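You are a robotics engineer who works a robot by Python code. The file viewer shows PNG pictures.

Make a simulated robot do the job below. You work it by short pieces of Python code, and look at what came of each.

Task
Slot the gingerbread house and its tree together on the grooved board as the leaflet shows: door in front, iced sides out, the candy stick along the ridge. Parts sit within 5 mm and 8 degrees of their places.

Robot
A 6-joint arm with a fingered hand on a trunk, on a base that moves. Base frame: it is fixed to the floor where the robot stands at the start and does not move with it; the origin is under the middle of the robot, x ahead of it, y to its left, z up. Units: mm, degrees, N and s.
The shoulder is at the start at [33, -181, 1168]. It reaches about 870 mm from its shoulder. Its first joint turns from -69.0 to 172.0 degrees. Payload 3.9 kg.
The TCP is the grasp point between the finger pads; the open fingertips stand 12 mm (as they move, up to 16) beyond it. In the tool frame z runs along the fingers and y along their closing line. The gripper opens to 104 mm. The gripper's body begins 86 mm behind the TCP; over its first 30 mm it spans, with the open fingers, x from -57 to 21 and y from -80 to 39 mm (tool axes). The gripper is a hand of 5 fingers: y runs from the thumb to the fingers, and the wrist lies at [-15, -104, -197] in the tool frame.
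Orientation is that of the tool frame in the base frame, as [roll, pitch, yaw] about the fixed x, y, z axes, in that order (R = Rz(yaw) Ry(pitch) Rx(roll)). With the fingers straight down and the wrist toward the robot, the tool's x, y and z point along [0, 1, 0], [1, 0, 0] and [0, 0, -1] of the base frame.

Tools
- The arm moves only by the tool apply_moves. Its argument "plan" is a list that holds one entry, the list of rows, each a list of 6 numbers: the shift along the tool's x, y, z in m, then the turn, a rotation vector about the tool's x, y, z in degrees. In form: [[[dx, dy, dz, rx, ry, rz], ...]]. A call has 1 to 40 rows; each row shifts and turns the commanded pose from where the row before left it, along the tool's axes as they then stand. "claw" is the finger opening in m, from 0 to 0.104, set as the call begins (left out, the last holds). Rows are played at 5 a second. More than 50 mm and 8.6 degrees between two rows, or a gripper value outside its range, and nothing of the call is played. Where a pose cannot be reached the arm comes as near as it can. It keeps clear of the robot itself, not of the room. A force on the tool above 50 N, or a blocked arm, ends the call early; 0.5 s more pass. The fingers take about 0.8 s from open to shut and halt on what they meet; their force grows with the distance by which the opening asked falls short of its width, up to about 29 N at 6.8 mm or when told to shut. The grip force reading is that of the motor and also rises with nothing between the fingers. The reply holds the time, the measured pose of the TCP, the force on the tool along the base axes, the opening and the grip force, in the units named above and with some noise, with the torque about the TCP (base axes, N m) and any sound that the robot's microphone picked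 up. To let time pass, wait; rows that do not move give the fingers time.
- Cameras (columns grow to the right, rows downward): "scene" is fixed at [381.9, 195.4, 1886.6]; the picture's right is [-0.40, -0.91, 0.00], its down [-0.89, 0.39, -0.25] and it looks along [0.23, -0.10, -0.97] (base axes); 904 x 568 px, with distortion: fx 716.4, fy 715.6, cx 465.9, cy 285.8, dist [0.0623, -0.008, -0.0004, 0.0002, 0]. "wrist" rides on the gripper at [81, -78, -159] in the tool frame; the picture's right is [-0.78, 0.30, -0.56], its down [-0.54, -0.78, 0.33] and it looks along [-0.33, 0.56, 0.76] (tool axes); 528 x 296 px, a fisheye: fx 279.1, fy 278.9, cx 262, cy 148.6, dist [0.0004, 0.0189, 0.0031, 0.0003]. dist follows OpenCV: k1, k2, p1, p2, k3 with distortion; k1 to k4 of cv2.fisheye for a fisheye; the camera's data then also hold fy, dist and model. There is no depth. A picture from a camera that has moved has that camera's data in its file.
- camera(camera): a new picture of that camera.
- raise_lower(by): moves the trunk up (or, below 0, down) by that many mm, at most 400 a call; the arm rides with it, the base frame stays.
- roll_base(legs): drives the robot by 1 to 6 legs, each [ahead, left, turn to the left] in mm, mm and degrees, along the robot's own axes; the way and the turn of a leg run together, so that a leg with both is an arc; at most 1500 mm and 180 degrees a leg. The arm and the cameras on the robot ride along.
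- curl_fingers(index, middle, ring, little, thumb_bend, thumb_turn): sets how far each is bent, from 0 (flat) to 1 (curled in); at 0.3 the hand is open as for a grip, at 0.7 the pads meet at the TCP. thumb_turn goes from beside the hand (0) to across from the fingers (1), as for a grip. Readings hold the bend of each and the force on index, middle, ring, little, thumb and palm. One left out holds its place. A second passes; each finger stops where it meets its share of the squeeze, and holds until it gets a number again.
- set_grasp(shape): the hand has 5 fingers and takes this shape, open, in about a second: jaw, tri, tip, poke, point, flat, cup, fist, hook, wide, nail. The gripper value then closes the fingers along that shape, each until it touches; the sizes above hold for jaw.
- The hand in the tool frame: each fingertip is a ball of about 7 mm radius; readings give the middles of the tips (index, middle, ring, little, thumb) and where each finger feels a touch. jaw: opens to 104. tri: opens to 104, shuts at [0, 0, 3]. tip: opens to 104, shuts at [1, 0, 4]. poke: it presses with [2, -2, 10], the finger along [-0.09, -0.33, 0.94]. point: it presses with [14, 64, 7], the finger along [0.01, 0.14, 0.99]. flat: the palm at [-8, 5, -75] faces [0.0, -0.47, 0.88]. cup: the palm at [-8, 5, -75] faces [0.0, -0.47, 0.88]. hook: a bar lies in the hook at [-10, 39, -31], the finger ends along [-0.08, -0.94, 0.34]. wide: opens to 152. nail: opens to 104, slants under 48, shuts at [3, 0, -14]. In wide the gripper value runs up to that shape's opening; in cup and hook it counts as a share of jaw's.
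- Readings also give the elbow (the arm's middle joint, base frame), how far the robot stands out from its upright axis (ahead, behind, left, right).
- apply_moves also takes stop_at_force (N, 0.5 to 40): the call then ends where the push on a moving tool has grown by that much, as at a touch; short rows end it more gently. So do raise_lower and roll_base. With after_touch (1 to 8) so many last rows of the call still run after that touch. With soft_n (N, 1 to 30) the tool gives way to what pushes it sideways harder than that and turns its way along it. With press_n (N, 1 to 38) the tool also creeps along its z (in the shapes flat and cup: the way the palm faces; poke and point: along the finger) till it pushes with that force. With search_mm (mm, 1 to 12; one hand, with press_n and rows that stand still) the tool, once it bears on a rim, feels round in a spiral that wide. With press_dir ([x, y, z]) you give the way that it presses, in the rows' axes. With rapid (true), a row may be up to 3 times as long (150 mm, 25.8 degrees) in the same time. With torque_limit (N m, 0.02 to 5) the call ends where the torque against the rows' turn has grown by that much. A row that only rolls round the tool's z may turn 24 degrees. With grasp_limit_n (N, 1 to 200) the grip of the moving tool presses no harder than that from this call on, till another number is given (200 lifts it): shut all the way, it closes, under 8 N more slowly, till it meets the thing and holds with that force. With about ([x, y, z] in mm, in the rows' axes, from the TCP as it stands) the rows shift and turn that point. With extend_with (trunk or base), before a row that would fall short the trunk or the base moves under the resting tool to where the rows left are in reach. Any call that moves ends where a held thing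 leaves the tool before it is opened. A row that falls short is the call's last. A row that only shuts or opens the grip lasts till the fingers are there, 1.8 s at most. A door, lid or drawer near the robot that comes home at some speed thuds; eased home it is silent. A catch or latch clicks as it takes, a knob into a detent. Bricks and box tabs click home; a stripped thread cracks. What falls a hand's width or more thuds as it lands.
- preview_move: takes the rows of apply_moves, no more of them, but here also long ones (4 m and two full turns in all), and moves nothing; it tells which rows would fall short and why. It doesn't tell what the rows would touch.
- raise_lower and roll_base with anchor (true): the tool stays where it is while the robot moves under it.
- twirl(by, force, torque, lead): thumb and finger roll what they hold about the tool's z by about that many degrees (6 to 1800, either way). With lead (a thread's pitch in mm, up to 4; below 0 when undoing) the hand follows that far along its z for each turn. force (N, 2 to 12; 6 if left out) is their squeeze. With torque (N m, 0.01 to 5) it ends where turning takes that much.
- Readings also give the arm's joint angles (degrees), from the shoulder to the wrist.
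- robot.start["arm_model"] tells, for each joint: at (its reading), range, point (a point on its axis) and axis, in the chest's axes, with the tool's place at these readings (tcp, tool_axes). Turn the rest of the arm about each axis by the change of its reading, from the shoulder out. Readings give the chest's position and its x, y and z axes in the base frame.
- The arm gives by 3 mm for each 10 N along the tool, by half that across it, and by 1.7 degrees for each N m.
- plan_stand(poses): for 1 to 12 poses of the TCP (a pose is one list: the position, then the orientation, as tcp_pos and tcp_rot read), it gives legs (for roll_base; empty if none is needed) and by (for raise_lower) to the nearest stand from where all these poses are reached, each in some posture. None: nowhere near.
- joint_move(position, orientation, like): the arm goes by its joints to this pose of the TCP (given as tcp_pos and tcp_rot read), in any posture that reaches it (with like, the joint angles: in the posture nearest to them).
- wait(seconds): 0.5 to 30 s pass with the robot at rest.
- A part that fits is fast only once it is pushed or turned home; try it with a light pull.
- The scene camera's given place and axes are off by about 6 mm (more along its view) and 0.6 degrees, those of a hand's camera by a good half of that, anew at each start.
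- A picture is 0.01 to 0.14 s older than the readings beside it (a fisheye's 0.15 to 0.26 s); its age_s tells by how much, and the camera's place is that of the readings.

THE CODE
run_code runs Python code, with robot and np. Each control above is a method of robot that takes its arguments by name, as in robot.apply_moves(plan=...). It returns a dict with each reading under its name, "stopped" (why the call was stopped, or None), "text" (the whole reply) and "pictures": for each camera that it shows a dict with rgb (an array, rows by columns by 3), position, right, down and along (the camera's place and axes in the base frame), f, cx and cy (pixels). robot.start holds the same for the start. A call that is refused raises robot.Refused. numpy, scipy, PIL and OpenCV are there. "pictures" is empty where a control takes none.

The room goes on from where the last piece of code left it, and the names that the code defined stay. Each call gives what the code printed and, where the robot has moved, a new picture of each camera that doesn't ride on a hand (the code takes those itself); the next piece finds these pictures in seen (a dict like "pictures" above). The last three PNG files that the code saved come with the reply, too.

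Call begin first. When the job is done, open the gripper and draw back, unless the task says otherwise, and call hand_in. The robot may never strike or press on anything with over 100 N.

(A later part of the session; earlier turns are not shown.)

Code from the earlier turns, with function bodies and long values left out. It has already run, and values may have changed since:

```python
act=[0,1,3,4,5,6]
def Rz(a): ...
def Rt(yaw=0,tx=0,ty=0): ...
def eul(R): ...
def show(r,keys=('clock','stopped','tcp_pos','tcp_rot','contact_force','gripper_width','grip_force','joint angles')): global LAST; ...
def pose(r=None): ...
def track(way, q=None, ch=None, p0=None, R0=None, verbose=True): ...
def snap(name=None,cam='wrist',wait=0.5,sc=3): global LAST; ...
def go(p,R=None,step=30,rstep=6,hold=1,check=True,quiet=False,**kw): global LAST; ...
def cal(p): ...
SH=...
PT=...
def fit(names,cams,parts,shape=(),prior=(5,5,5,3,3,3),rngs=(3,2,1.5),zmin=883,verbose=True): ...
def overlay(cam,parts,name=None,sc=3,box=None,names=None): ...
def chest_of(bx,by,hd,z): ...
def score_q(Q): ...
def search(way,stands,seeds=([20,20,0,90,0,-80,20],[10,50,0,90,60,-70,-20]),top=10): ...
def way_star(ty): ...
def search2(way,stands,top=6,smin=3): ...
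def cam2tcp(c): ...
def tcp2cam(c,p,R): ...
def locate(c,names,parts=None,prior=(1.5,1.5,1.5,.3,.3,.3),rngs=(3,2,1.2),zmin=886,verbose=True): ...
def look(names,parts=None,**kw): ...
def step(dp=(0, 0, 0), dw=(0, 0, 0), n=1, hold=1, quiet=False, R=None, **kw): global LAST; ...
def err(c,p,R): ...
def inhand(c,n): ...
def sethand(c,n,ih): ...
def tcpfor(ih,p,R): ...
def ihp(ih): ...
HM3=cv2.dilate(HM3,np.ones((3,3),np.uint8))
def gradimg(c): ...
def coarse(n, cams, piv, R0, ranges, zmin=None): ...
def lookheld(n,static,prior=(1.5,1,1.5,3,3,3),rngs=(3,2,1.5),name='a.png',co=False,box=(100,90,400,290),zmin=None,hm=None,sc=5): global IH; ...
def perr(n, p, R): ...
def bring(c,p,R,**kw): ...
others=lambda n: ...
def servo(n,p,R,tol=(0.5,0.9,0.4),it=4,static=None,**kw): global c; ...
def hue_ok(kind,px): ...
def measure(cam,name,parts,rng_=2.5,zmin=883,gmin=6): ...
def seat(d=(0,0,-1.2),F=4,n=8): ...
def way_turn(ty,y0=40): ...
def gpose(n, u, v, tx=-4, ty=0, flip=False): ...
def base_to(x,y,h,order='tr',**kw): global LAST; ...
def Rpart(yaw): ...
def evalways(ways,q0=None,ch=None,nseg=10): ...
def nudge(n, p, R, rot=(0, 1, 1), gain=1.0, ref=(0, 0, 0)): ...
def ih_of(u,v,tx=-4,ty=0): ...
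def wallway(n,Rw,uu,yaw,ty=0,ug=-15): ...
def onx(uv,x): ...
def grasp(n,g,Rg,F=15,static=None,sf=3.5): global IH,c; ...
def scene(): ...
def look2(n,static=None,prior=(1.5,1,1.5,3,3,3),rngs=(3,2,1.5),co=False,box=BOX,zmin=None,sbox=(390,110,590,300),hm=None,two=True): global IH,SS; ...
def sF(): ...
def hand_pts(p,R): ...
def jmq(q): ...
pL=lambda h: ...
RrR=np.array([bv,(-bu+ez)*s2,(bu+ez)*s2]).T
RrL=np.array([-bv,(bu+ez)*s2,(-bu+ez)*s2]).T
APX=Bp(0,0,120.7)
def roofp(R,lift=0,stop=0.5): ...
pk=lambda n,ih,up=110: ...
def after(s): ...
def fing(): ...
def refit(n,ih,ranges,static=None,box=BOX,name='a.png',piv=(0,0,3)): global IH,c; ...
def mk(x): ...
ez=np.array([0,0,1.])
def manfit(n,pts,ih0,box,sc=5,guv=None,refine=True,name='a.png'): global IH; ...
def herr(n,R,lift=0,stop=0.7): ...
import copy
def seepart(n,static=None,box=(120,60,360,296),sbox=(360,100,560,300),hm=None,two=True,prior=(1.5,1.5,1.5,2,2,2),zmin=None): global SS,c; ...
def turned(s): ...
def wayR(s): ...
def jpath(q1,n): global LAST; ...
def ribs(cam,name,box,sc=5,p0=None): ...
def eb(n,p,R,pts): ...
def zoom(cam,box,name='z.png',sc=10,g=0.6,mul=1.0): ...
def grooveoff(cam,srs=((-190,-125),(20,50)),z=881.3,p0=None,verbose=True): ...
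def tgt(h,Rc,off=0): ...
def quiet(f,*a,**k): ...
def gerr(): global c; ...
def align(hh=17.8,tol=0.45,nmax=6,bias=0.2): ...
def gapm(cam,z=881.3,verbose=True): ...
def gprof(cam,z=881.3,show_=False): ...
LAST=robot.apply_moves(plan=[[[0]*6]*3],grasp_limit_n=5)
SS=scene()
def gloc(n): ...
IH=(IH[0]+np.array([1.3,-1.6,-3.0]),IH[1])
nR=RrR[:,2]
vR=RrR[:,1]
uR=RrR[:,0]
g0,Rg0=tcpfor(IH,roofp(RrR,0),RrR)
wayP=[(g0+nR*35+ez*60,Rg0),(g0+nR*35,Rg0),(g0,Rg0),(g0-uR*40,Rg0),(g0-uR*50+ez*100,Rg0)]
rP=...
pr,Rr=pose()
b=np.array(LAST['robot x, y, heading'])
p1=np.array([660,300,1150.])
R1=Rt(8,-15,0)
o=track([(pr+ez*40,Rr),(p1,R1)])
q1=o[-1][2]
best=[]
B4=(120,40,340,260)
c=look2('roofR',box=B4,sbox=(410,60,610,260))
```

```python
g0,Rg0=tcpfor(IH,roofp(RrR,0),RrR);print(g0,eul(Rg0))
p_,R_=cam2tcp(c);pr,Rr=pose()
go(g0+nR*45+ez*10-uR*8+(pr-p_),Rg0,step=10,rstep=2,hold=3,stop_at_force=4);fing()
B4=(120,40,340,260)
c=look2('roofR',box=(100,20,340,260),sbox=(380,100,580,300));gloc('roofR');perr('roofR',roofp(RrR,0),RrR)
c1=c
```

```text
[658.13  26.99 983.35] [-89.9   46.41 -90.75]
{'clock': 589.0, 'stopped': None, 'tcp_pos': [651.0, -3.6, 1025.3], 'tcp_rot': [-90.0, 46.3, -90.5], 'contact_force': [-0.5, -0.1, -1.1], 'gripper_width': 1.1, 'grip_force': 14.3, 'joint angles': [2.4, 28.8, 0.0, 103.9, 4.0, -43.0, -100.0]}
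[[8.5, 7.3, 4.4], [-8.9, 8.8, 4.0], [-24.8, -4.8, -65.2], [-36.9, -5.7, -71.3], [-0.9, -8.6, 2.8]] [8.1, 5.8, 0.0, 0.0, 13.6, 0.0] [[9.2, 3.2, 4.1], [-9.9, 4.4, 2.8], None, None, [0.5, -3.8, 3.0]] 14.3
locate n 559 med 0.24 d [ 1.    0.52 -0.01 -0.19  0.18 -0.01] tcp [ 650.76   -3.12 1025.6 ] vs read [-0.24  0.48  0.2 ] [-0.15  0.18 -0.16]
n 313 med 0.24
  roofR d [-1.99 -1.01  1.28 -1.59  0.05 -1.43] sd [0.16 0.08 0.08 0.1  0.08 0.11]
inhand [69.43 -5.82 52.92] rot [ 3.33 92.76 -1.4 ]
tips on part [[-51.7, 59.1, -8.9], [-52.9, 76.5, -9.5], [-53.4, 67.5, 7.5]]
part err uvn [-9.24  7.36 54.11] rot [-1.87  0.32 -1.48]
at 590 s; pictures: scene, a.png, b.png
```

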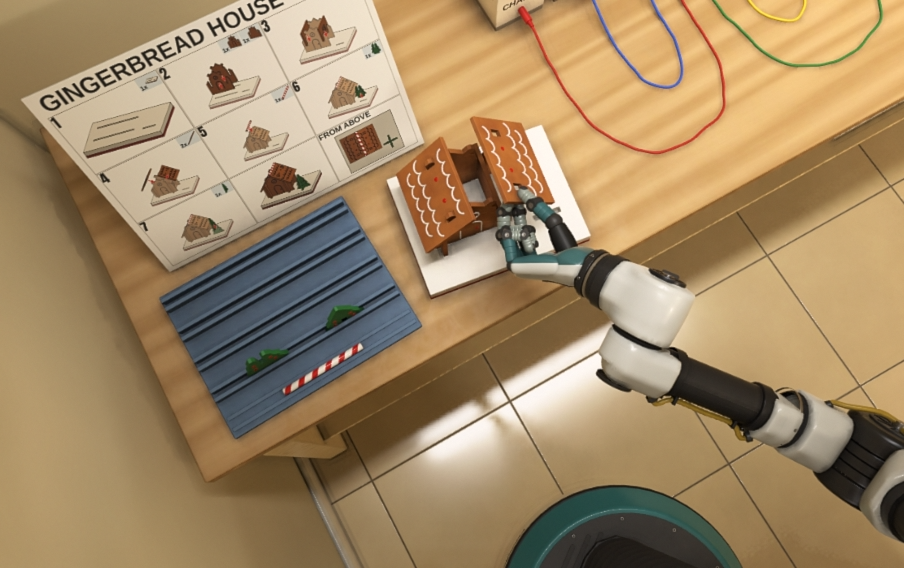

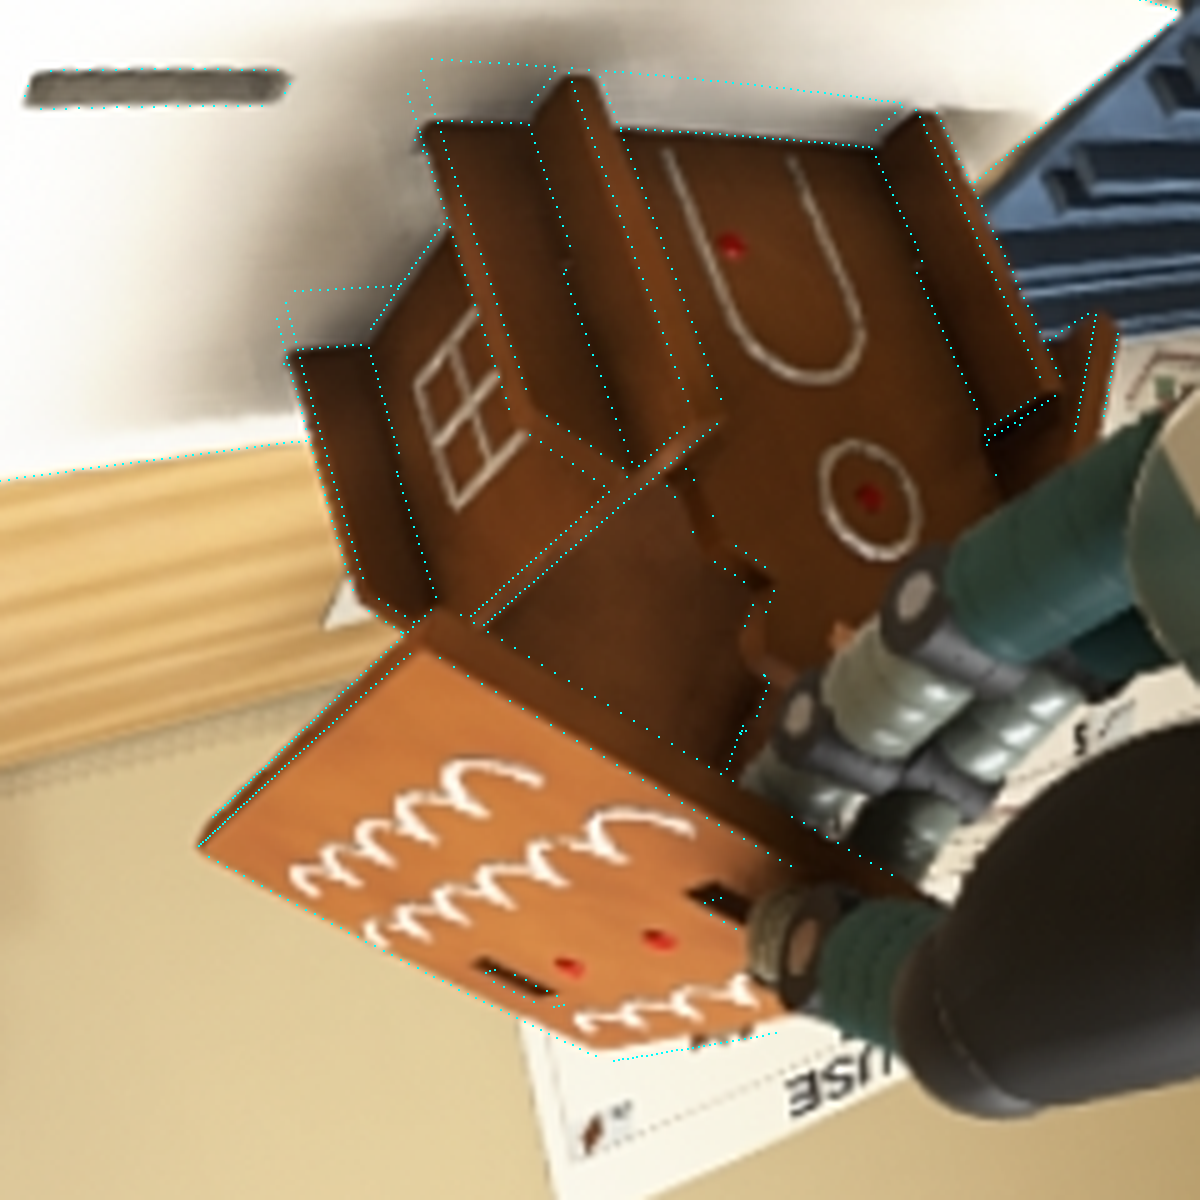

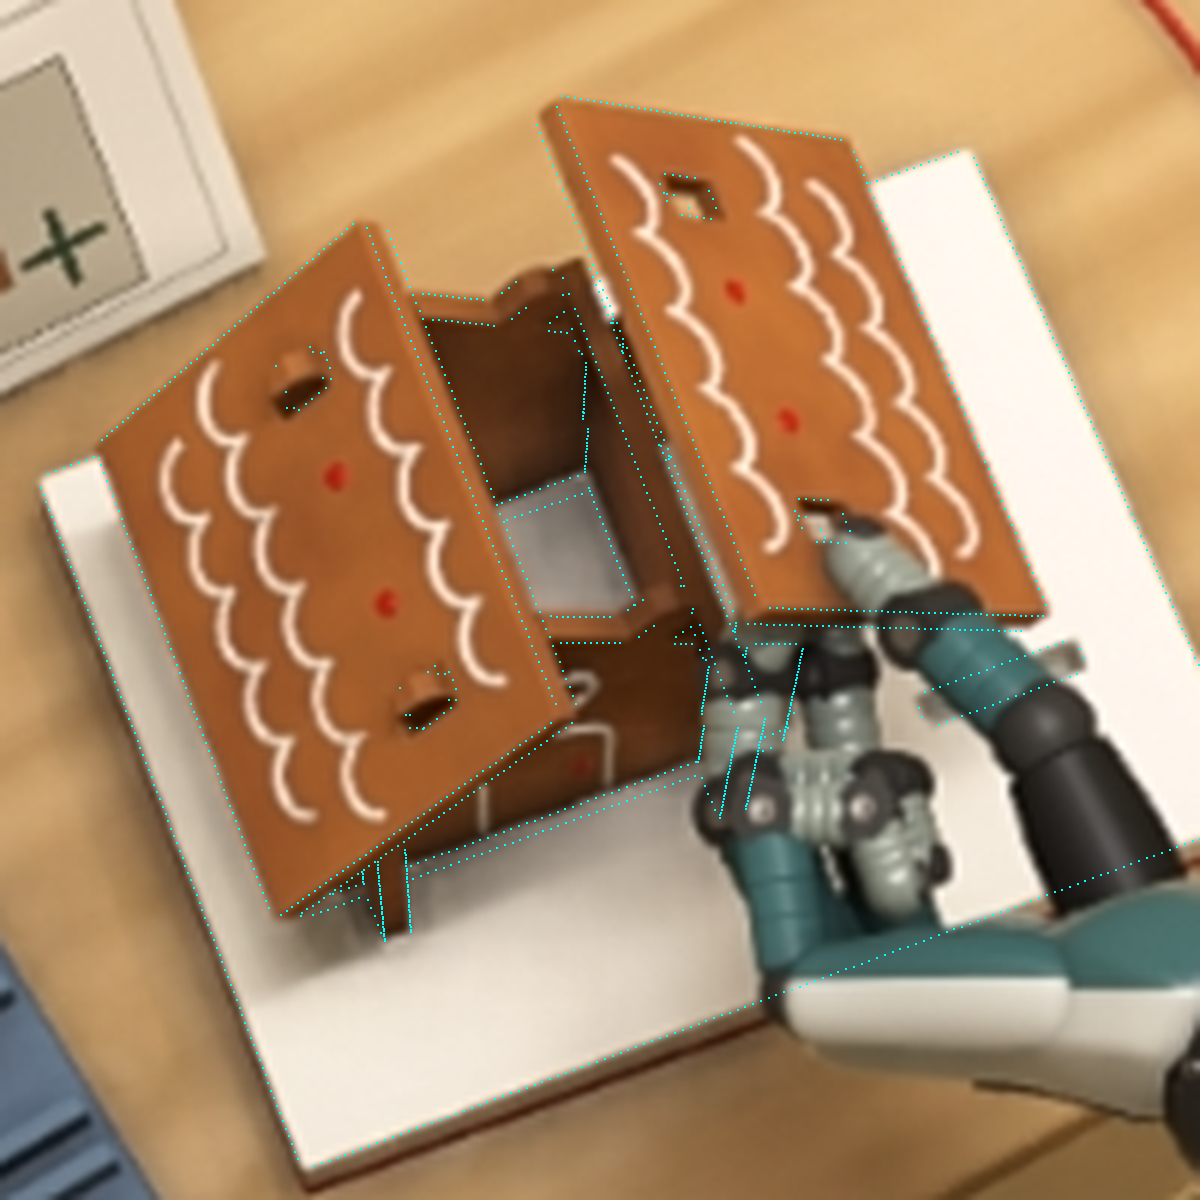

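```python
SHsave=copy.deepcopy(SH);PTsave=copy.deepcopy(PT)
for it in range(2):
    fit(['roofR'],[c,SS],PT,shape=[('roof','H'),('roof','W'),('roof','h0'),('roof','h1'),('roof','sc'),('roof','sw')],prior=(3,3,3,3,3,3),zmin=None,rngs=(4,3,2,1.5))
IH=inhand(c,'roofR');ihp(IH);gloc('roofR');perr('roofR',roofp(RrR,0),RrR)
overlay(c,PT,'a.png',7,(130,130,300,250));overlay(SS,PT,'b.png',9,(450,105,570,215));
```

```text
n 333 med 0.19
  roofR d [ 0.71  0.09 -0.72 -0.92 -0.   -0.13] sd [0.16 0.08 0.08 0.1  0.11 0.1 ]
{'roof.H': 96.38, 'roof.W': 123.25, 'roof.h0': 56.15, 'roof.h1': 72.47, 'roof.sc': 39.87, 'roof.sw': 9.77}
n 334 med 0.19
  roofR d [ 0.01  0.01 -0.    0.   -0.01 -0.  ] sd [0.16 0.08 0.08 0.1  0.11 0.1 ]
{'roof.H': 96.31, 'roof.W': 123.22, 'roof.h0': 55.88, 'roof.h1': 71.91, 'roof.sc': 39.84, 'roof.sw': 9.77}
inhand [69.34 -5.91 53.52] rot [ 4.05 92.88 -2.13]
tips on part [[-52.4, 59.0, -8.0], [-53.7, 76.4, -8.3], [-54.1, 67.2, 8.5]]
part err uvn [-8.64  7.45 54.19] rot [-2.79  0.33 -1.61]
at 590 s; pictures: a.png, b.png
```

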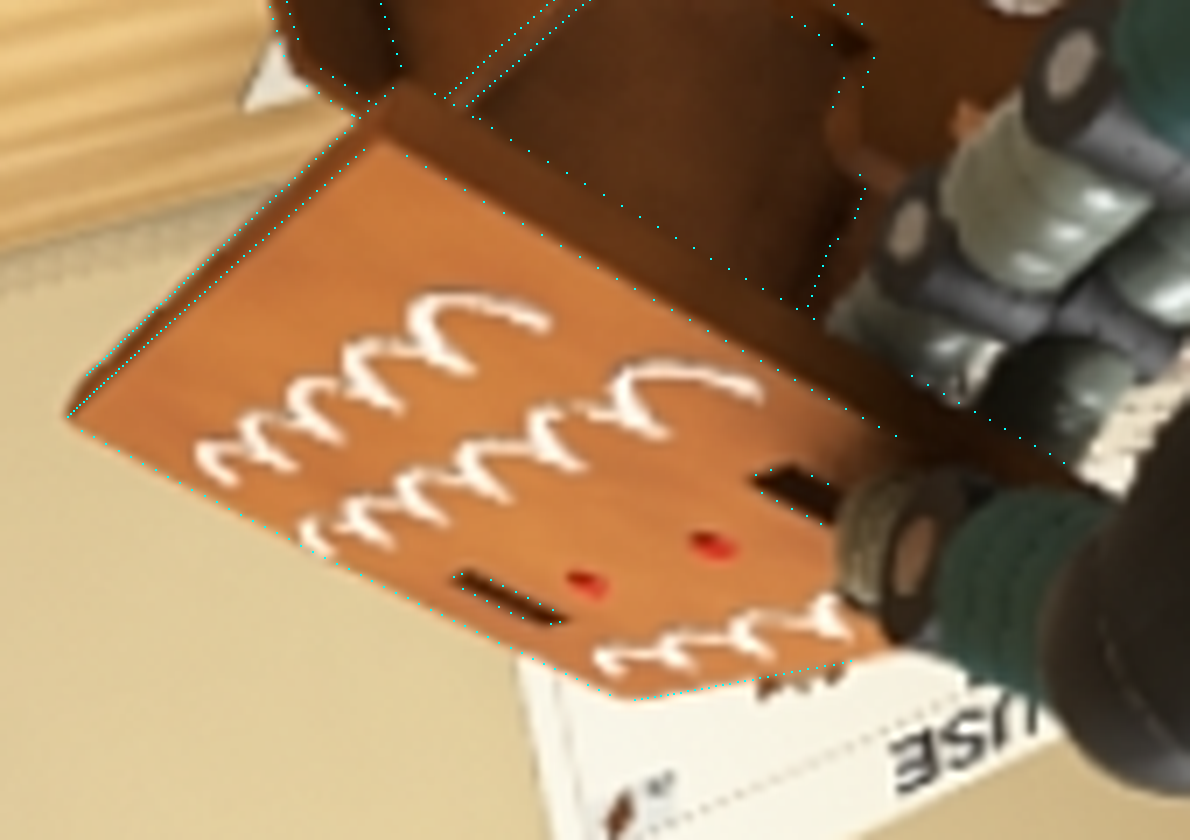

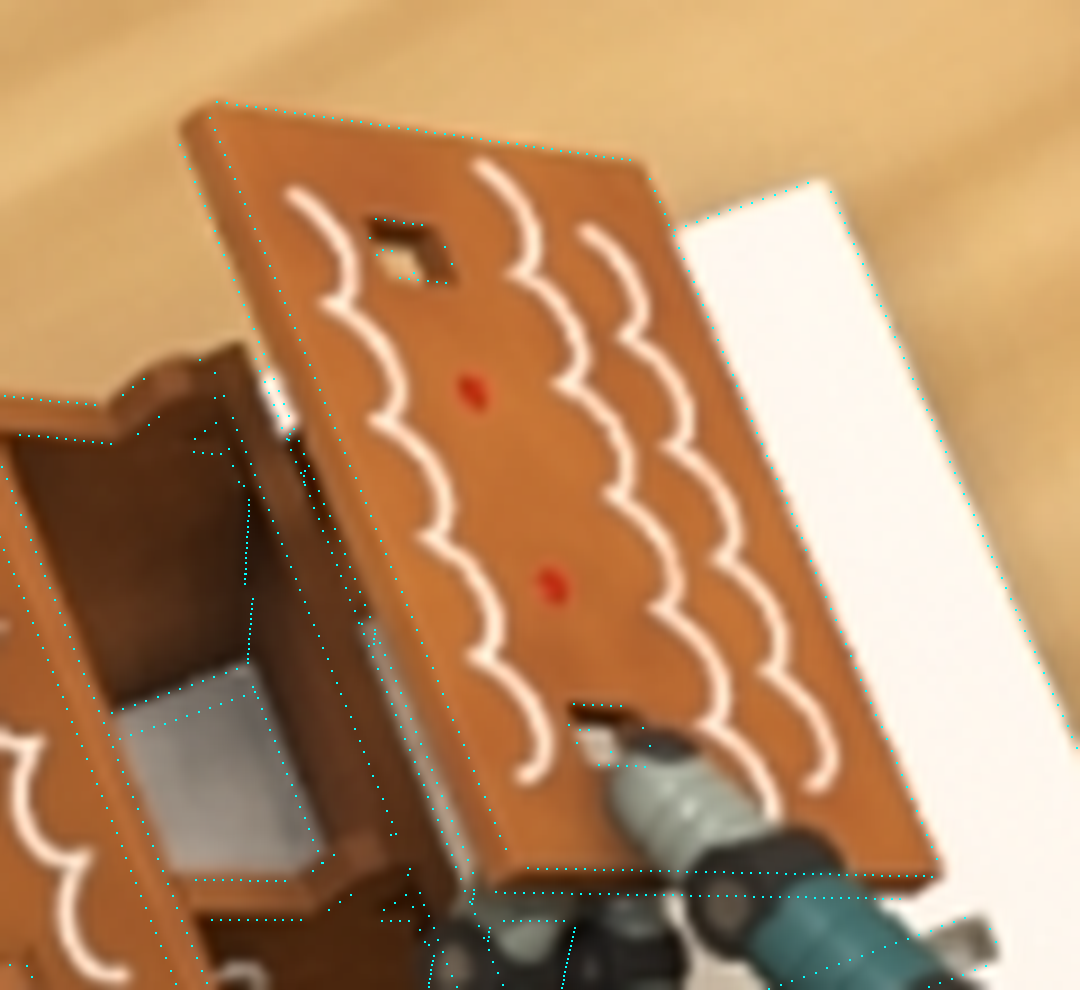

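```python
HR=SH['roof']['H'];HC=(SH['roof']['h0']+SH['roof']['h1'])/2
def roofp(R,lift=0,stop=0.5): return APX-R[:,1]*(HR+stop)+R[:,2]*(3.3+lift)
def herr(n,R,lift=0,stop=0.0):
    p=roofp(R,lift,stop)
    for X in ((-40,HC,0),(40,HC,0),(0,0,0),(0,HR,0)):
        print(X[:2],R.T@(PT[n]['p']+PT[n]['R']@X-p-R@X),end=' | ')
    print()
PT['roofL']['p']=PT['roofL']['p']+PT['roofL']['R'][:,1]*1.5
for it in range(2): fit(['roofL'],[c,SS],PT,prior=(2,2,2,2,2,2),zmin=None,rngs=(3,2,1.5))
herr('roofL',RrL)
overlay(c,PT,'a.png',8,(220,30,350,160));overlay(SS,PT,'b.png',9,(385,130,500,260));
```

```text
n 215 med 0.15
  roofL d [-0.31 -1.   -0.25 -0.64 -0.2   0.32] sd [0.18 0.21 0.21 0.17 0.2  0.19]
n 210 med 0.21
  roofL d [-1.65 -0.77 -0.89 -0.17 -1.44  1.01] sd [0.18 0.25 0.25 0.18 0.2  0.19]
(-40, np.float64(63.89503811111976)) [-1.35 -2.89 -1.13] | (40, np.float64(63.89503811111976)) [-1.4  -1.51  1.54] | (0, 0) [-0.27 -2.19  0.07] | (0, np.float64(96.31164600176258)) [-1.94 -2.21  0.27] |
at 590 s; pictures: a.png, b.png
```

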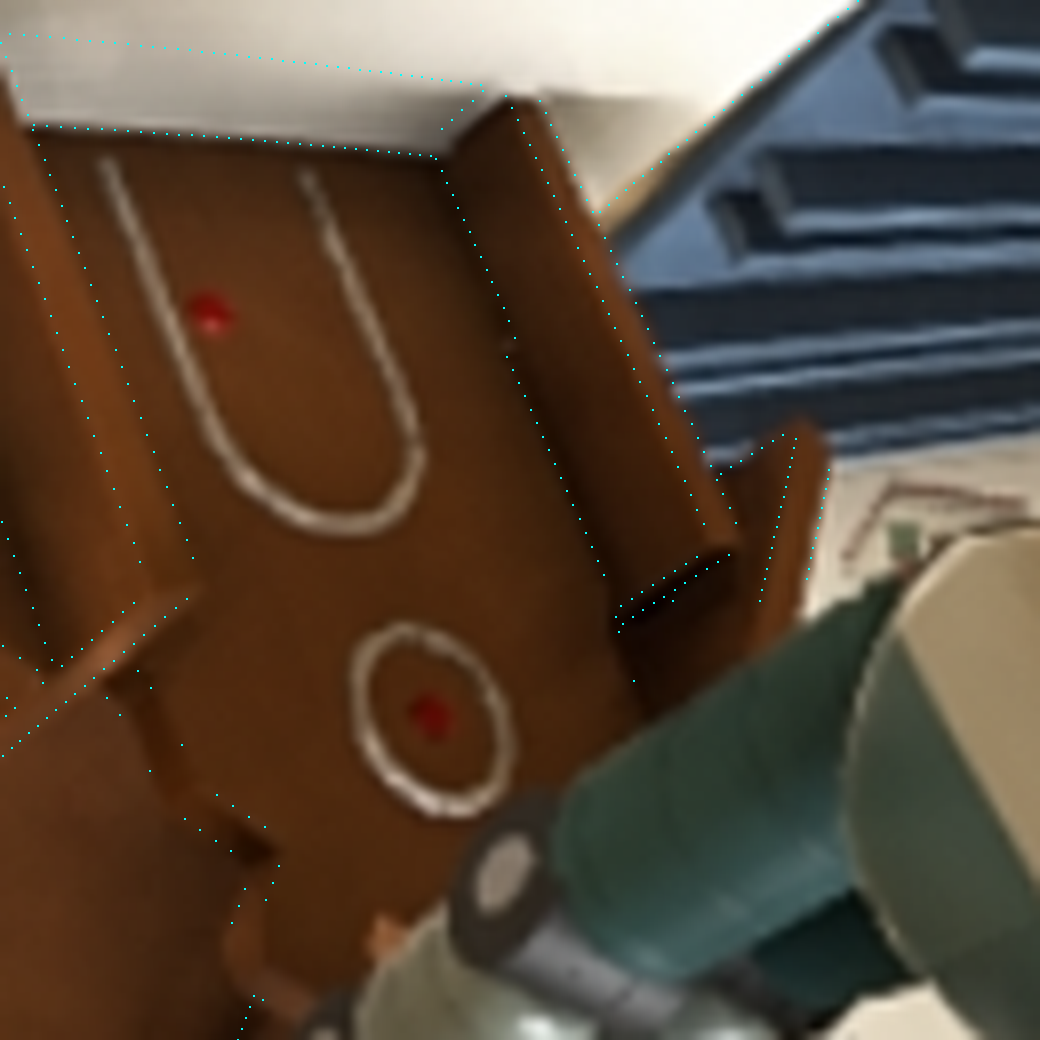

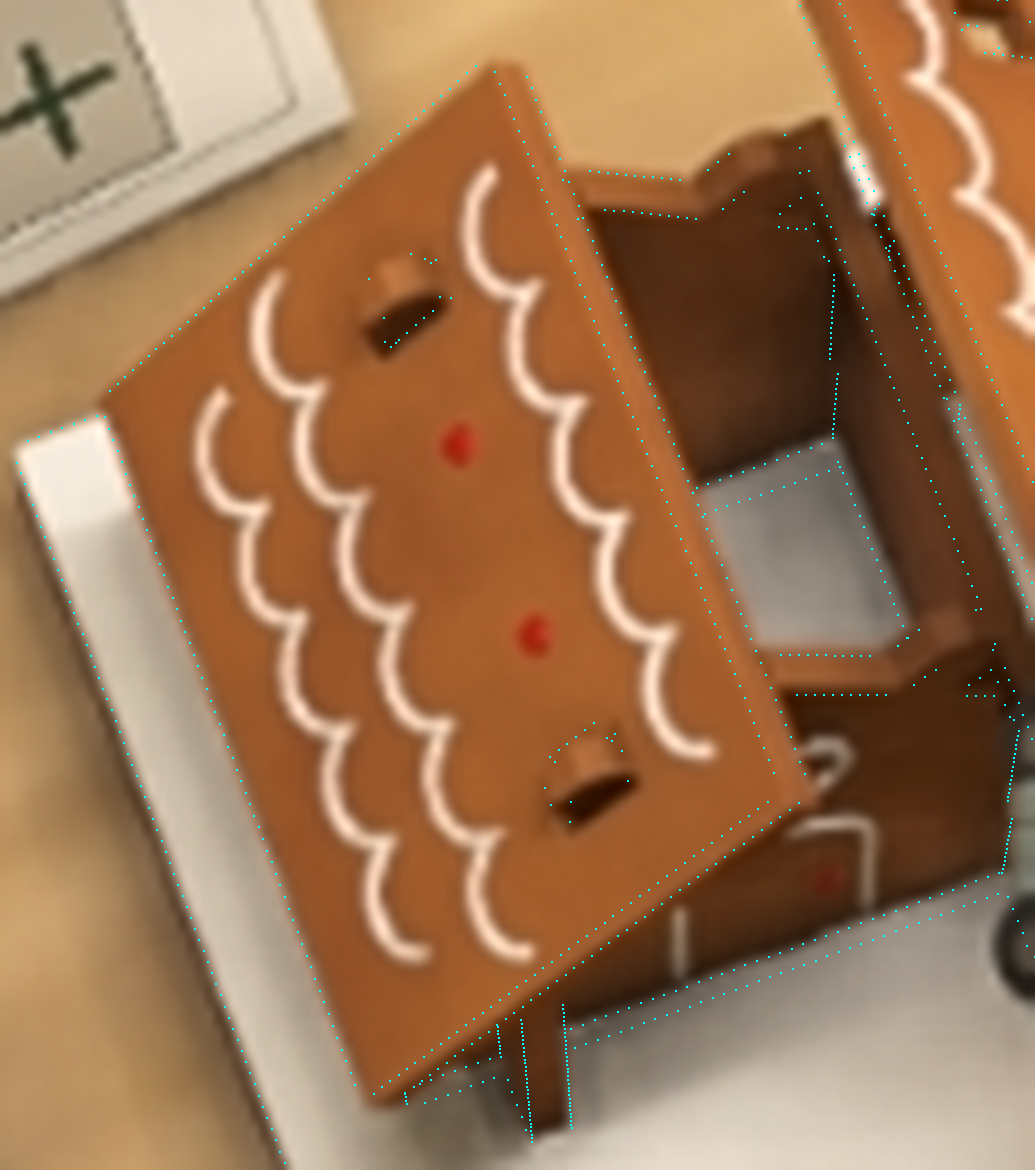

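```python
PT['roofL'].update(p=roofp(RrL,0,0.5),R=RrL.copy())
fit(['roofL'],[SS],PT,prior=(2,2,.1,.1,.1,2),zmin=None,rngs=(2,1.5,1.2));herr('roofL',RrL)
overlay(c,PT,'a.png',8,(220,30,350,160));overlay(SS,PT,'b.png',9,(385,130,500,260));
```

```text
n 166 med 0.12
  roofL d [ 0.16 -1.77 -0.    0.03 -0.02 -0.17] sd [0.15 0.14 0.1  0.09 0.09 0.17]
(-40, np.float64(63.89503811111976)) [ 0.21 -2.16 -0.01] | (40, np.float64(63.89503811111976)) [ 0.21 -2.39  0.02] | (0, 0) [ 0.02 -2.27 -0.03] | (0, np.float64(96.31164600176258)) [ 0.3  -2.27  0.03] |
at 590 s; pictures: a.png, b.png
```

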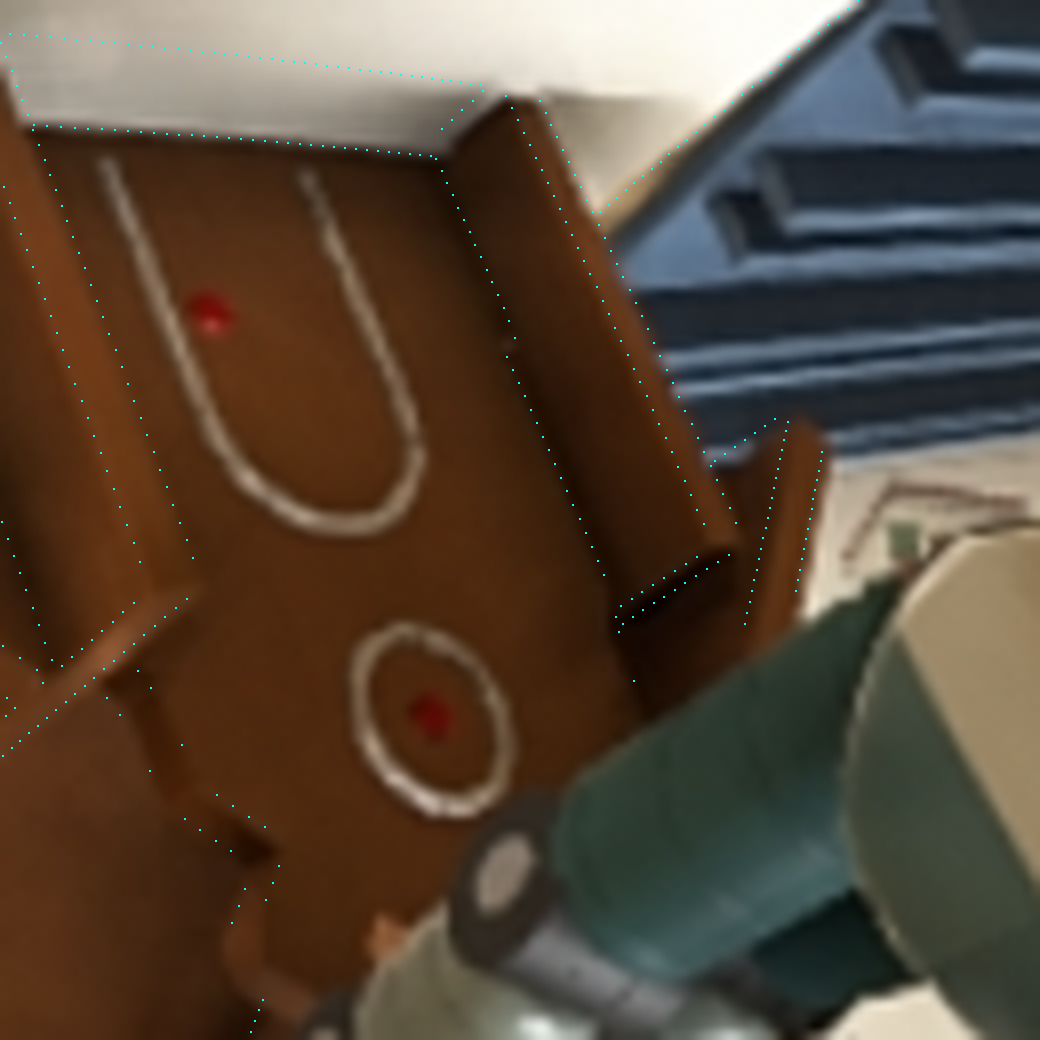

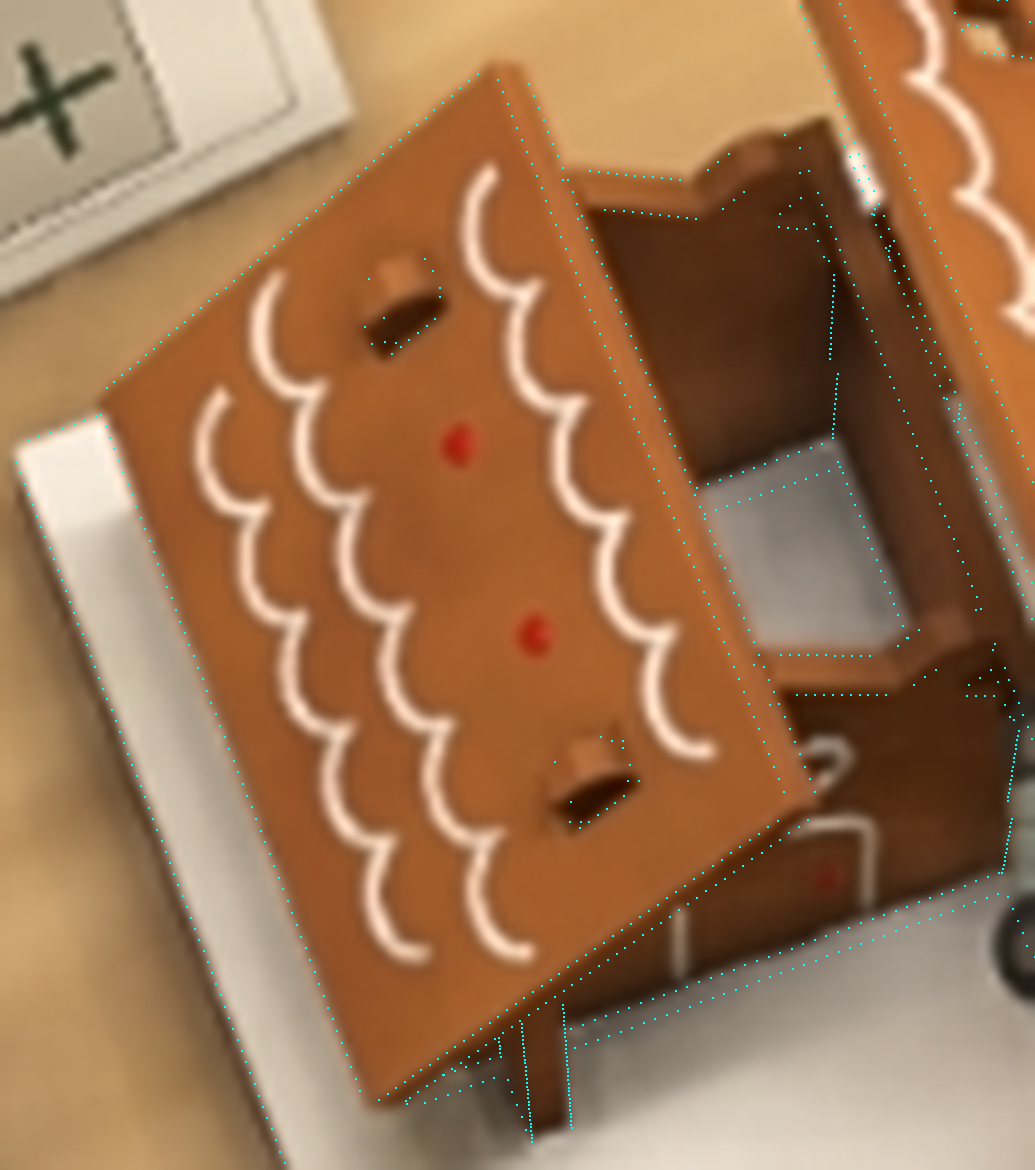

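```python
B5=(100,20,340,260);SB5=(380,100,580,300);refh=np.array([0,HC,0])
nudge('roofR',roofp(RrR,26,0)-uR*1.0,RrR,rot=(1,1,1),ref=refh)
c=look2('roofR',box=B5,sbox=SB5);herr('roofR',RrR);gloc('roofR');show(LAST,('mean force',))
nudge('roofR',roofp(RrR,18,0)-uR*0.8,RrR,rot=(1,1,1),ref=refh)
c=look2('roofR',box=B5,sbox=SB5);herr('roofR',RrR);gloc('roofR');fing()
```

```text
locate n 498 med 0.24 d [ 1.08 -0.08 -0.48 -0.32  0.22 -0.07] tcp [ 657.05   10.01 1003.71] vs read [-0.55  0.51 -0.59] [-0.15  0.28 -0.09]
n 335 med 0.2
  roofR d [-0.25 -0.79 -0.03  0.33  0.06 -0.47] sd [0.15 0.07 0.07 0.09 0.06 0.11]
inhand [70.12 -5.63 52.83] rot [ 3.76 93.36 -1.9 ]
(-40, np.float64(63.89503811111976)) [-1.23 -0.77 26.48] | (40, np.float64(63.89503811111976)) [-1.23 -1.77 26.98] | (0, 0) [-2.03 -1.26 26.34] | (0, np.float64(96.31164600176258)) [-0.82 -1.27 26.92] | 
tips on part [[-52.2, 59.3, -8.1], [-54.1, 75.7, -7.3], [-53.9, 66.3, 8.8]]
{'mean force': [-0.03, 0.22, -0.92]}
locate n 524 med 0.21 d [ 0.64  0.4   0.31 -0.33  0.26 -0.06] tcp [658.13  16.89 998.56] vs read [-0.57  0.39 -1.04] [-0.19  0.38 -0.1 ]
n 333 med 0.19
  roofR d [ 0.09 -0.16 -0.03 -0.03  0.03  0.12] sd [0.15 0.07 0.07 0.1  0.06 0.11]
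inhand [70.28 -5.64 53.01] rot [ 3.75 93.24 -1.95]
(-40, np.float64(63.89503811111976)) [-0.37  0.44 17.83] | (40, np.float64(63.89503811111976)) [-0.37  0.54 17.81] | (0, 0) [-0.29  0.49 17.6 ] | (0, np.float64(96.31164600176258)) [-0.41  0.49 17.93] | 
tips on part [[-52.3, 59.6, -8.1], [-54.1, 76.0, -7.3], [-54.0, 66.5, 8.8]]
[[8.5, 7.3, 4.4], [-8.0, 7.5, 3.5], [-24.8, -4.8, -65.2], [-36.9, -5.7, -71.3], [0.4, -9.1, 2.8]] [8.2, 6.1, 0.1, 0.0, 13.7, 0.0] [[8.7, 3.1, 4.3], [-8.8, 3.2, 3.7], None, None, [-0.1, -3.6, 3.1]] 13.6
at 593 s; pictures: scene, a.png, b.png
```

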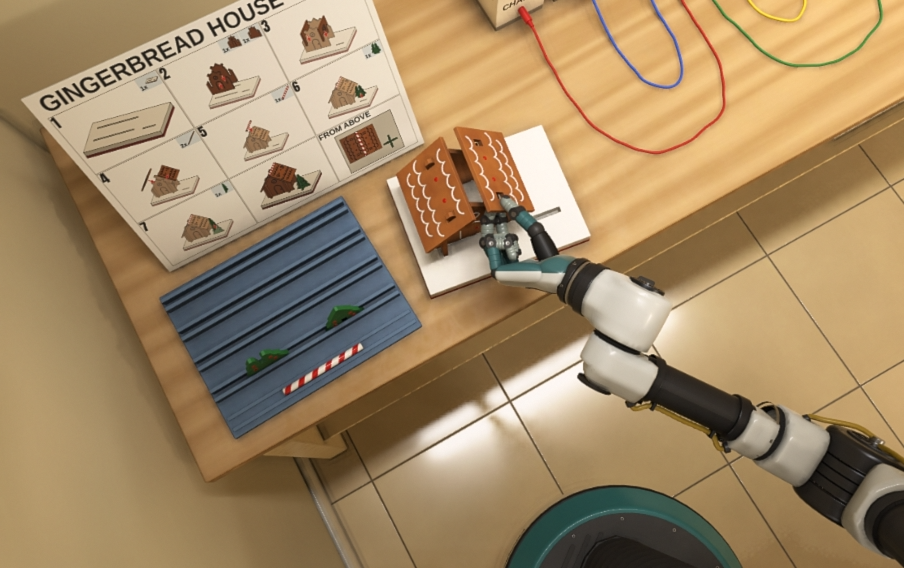

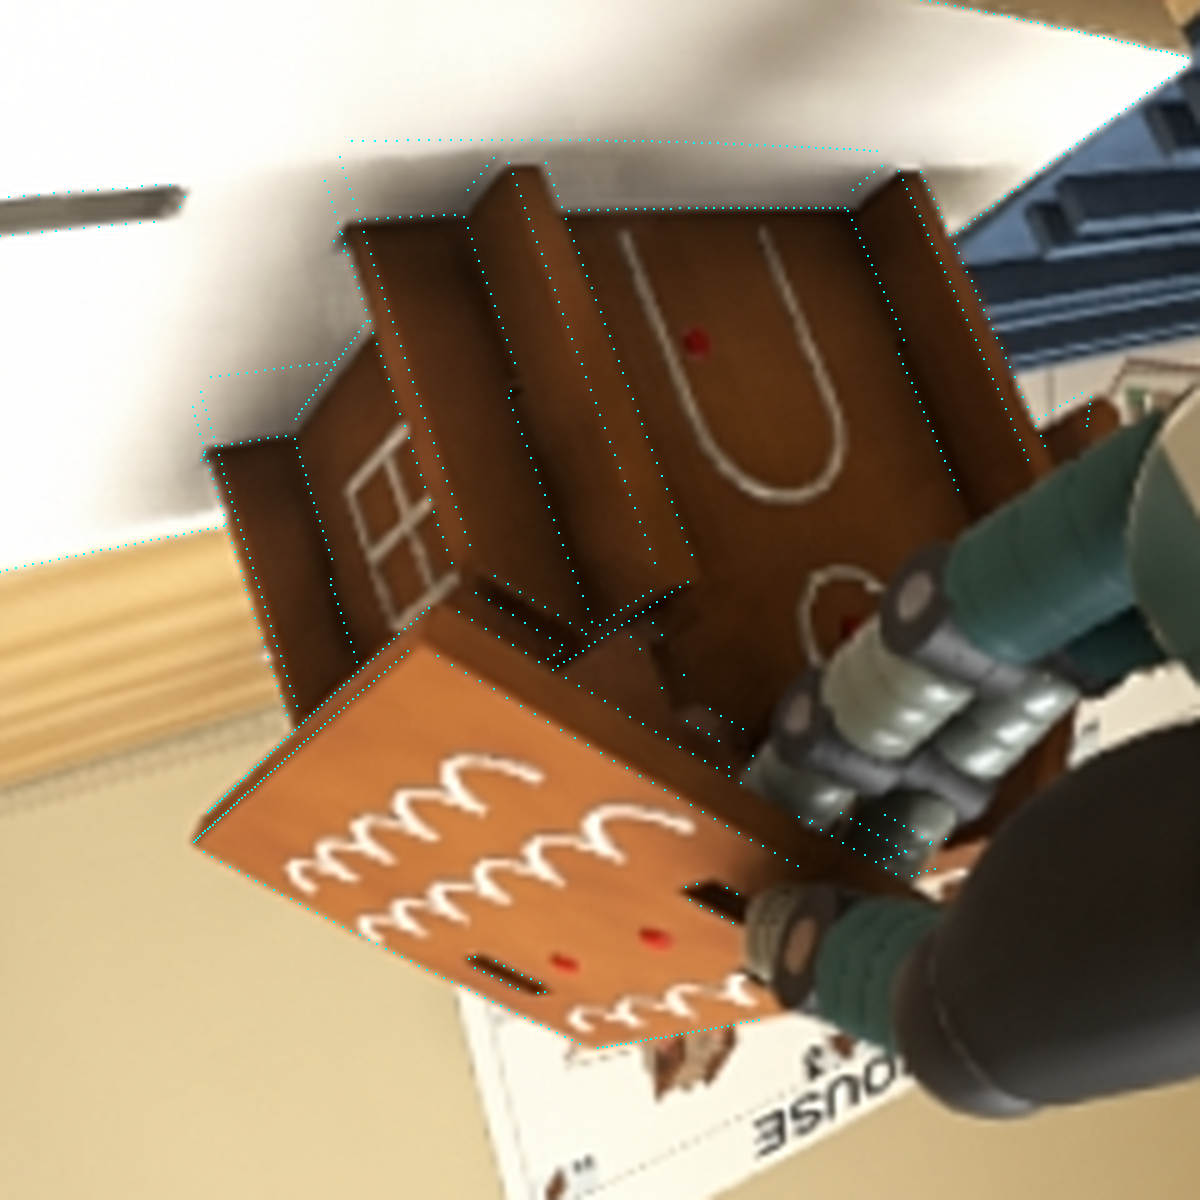

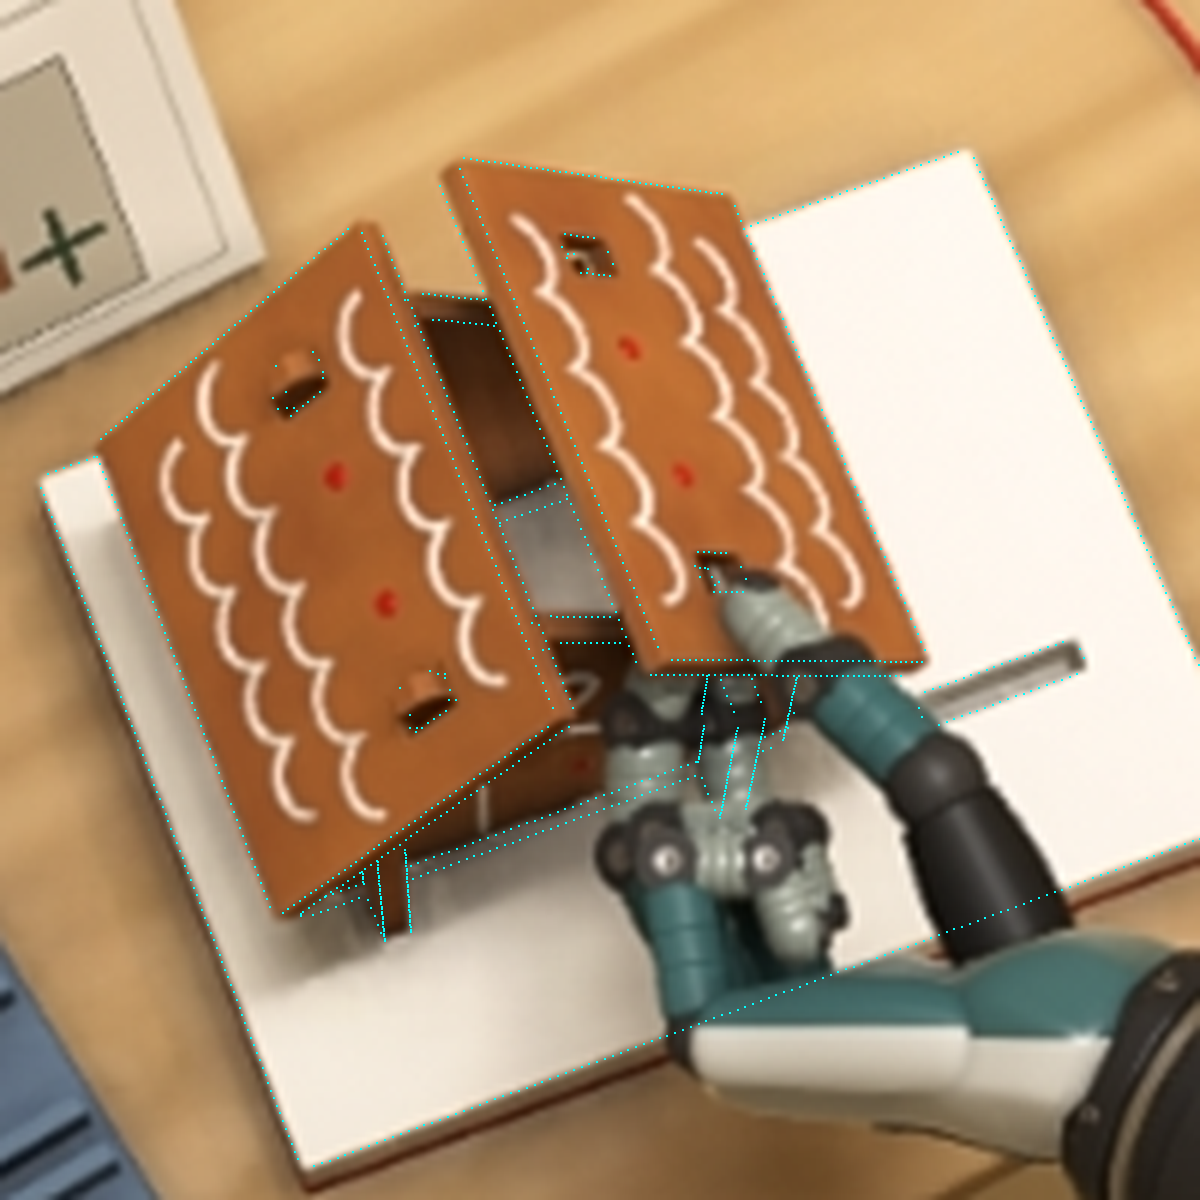

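```python
r=step(-nR*9-vR*0.4-uR*0.2,n=7,hold=3,stop_at_force=2.2);fing()
c=look2('roofR',box=B5,sbox=SB5);herr('roofR',RrR)
```

```text
{'stopped': None, 'tcp_pos': [658.8, 21.0, 992.8], 'tcp_rot': [-87.3, 48.8, -87.3], 'contact_force': [0.1, -0.6, 0.6], 'mean force': [0.02, -0.36, 0.02], 'gripper_width': 0.8, 'grip_force': 13.7}
[[7.7, 7.6, 4.7], [-8.9, 7.7, 3.2], [-24.8, -4.8, -65.2], [-36.9, -5.7, -71.3], [0.4, -9.1, 2.8]] [7.9, 6.3, 0.1, 0.0, 14.0, 0.0] [[8.4, 3.7, 4.3], [-9.1, 2.9, 3.1], None, None, [0.1, -4.1, 3.1]] 13.7
locate n 517 med 0.19 d [ 0.87 -0.58  0.18 -0.34  0.25 -0.07] tcp [657.95  21.65 992.09] vs read [-0.85  0.45 -0.71] [-0.22  0.36 -0.06]
n 309 med 0.17
  roofR d [ 0.49  0.94 -0.59  4.16 -0.6   1.34] sd [0.16 0.08 0.08 0.1  0.07 0.12]
inhand [69.56 -1.41 54.82] rot [ 1.02 91.87  1.85]
(-40, np.float64(63.89503811111976)) [-0.6  -0.81  9.8 ] | (40, np.float64(63.89503811111976)) [-0.62  1.03 10.32] | (0, 0) [0.88 0.3  5.37] | (0, np.float64(96.31164600176258)) [-1.37  0.02 12.44] |
at 596 s; pictures: scene, a.png, b.png
```

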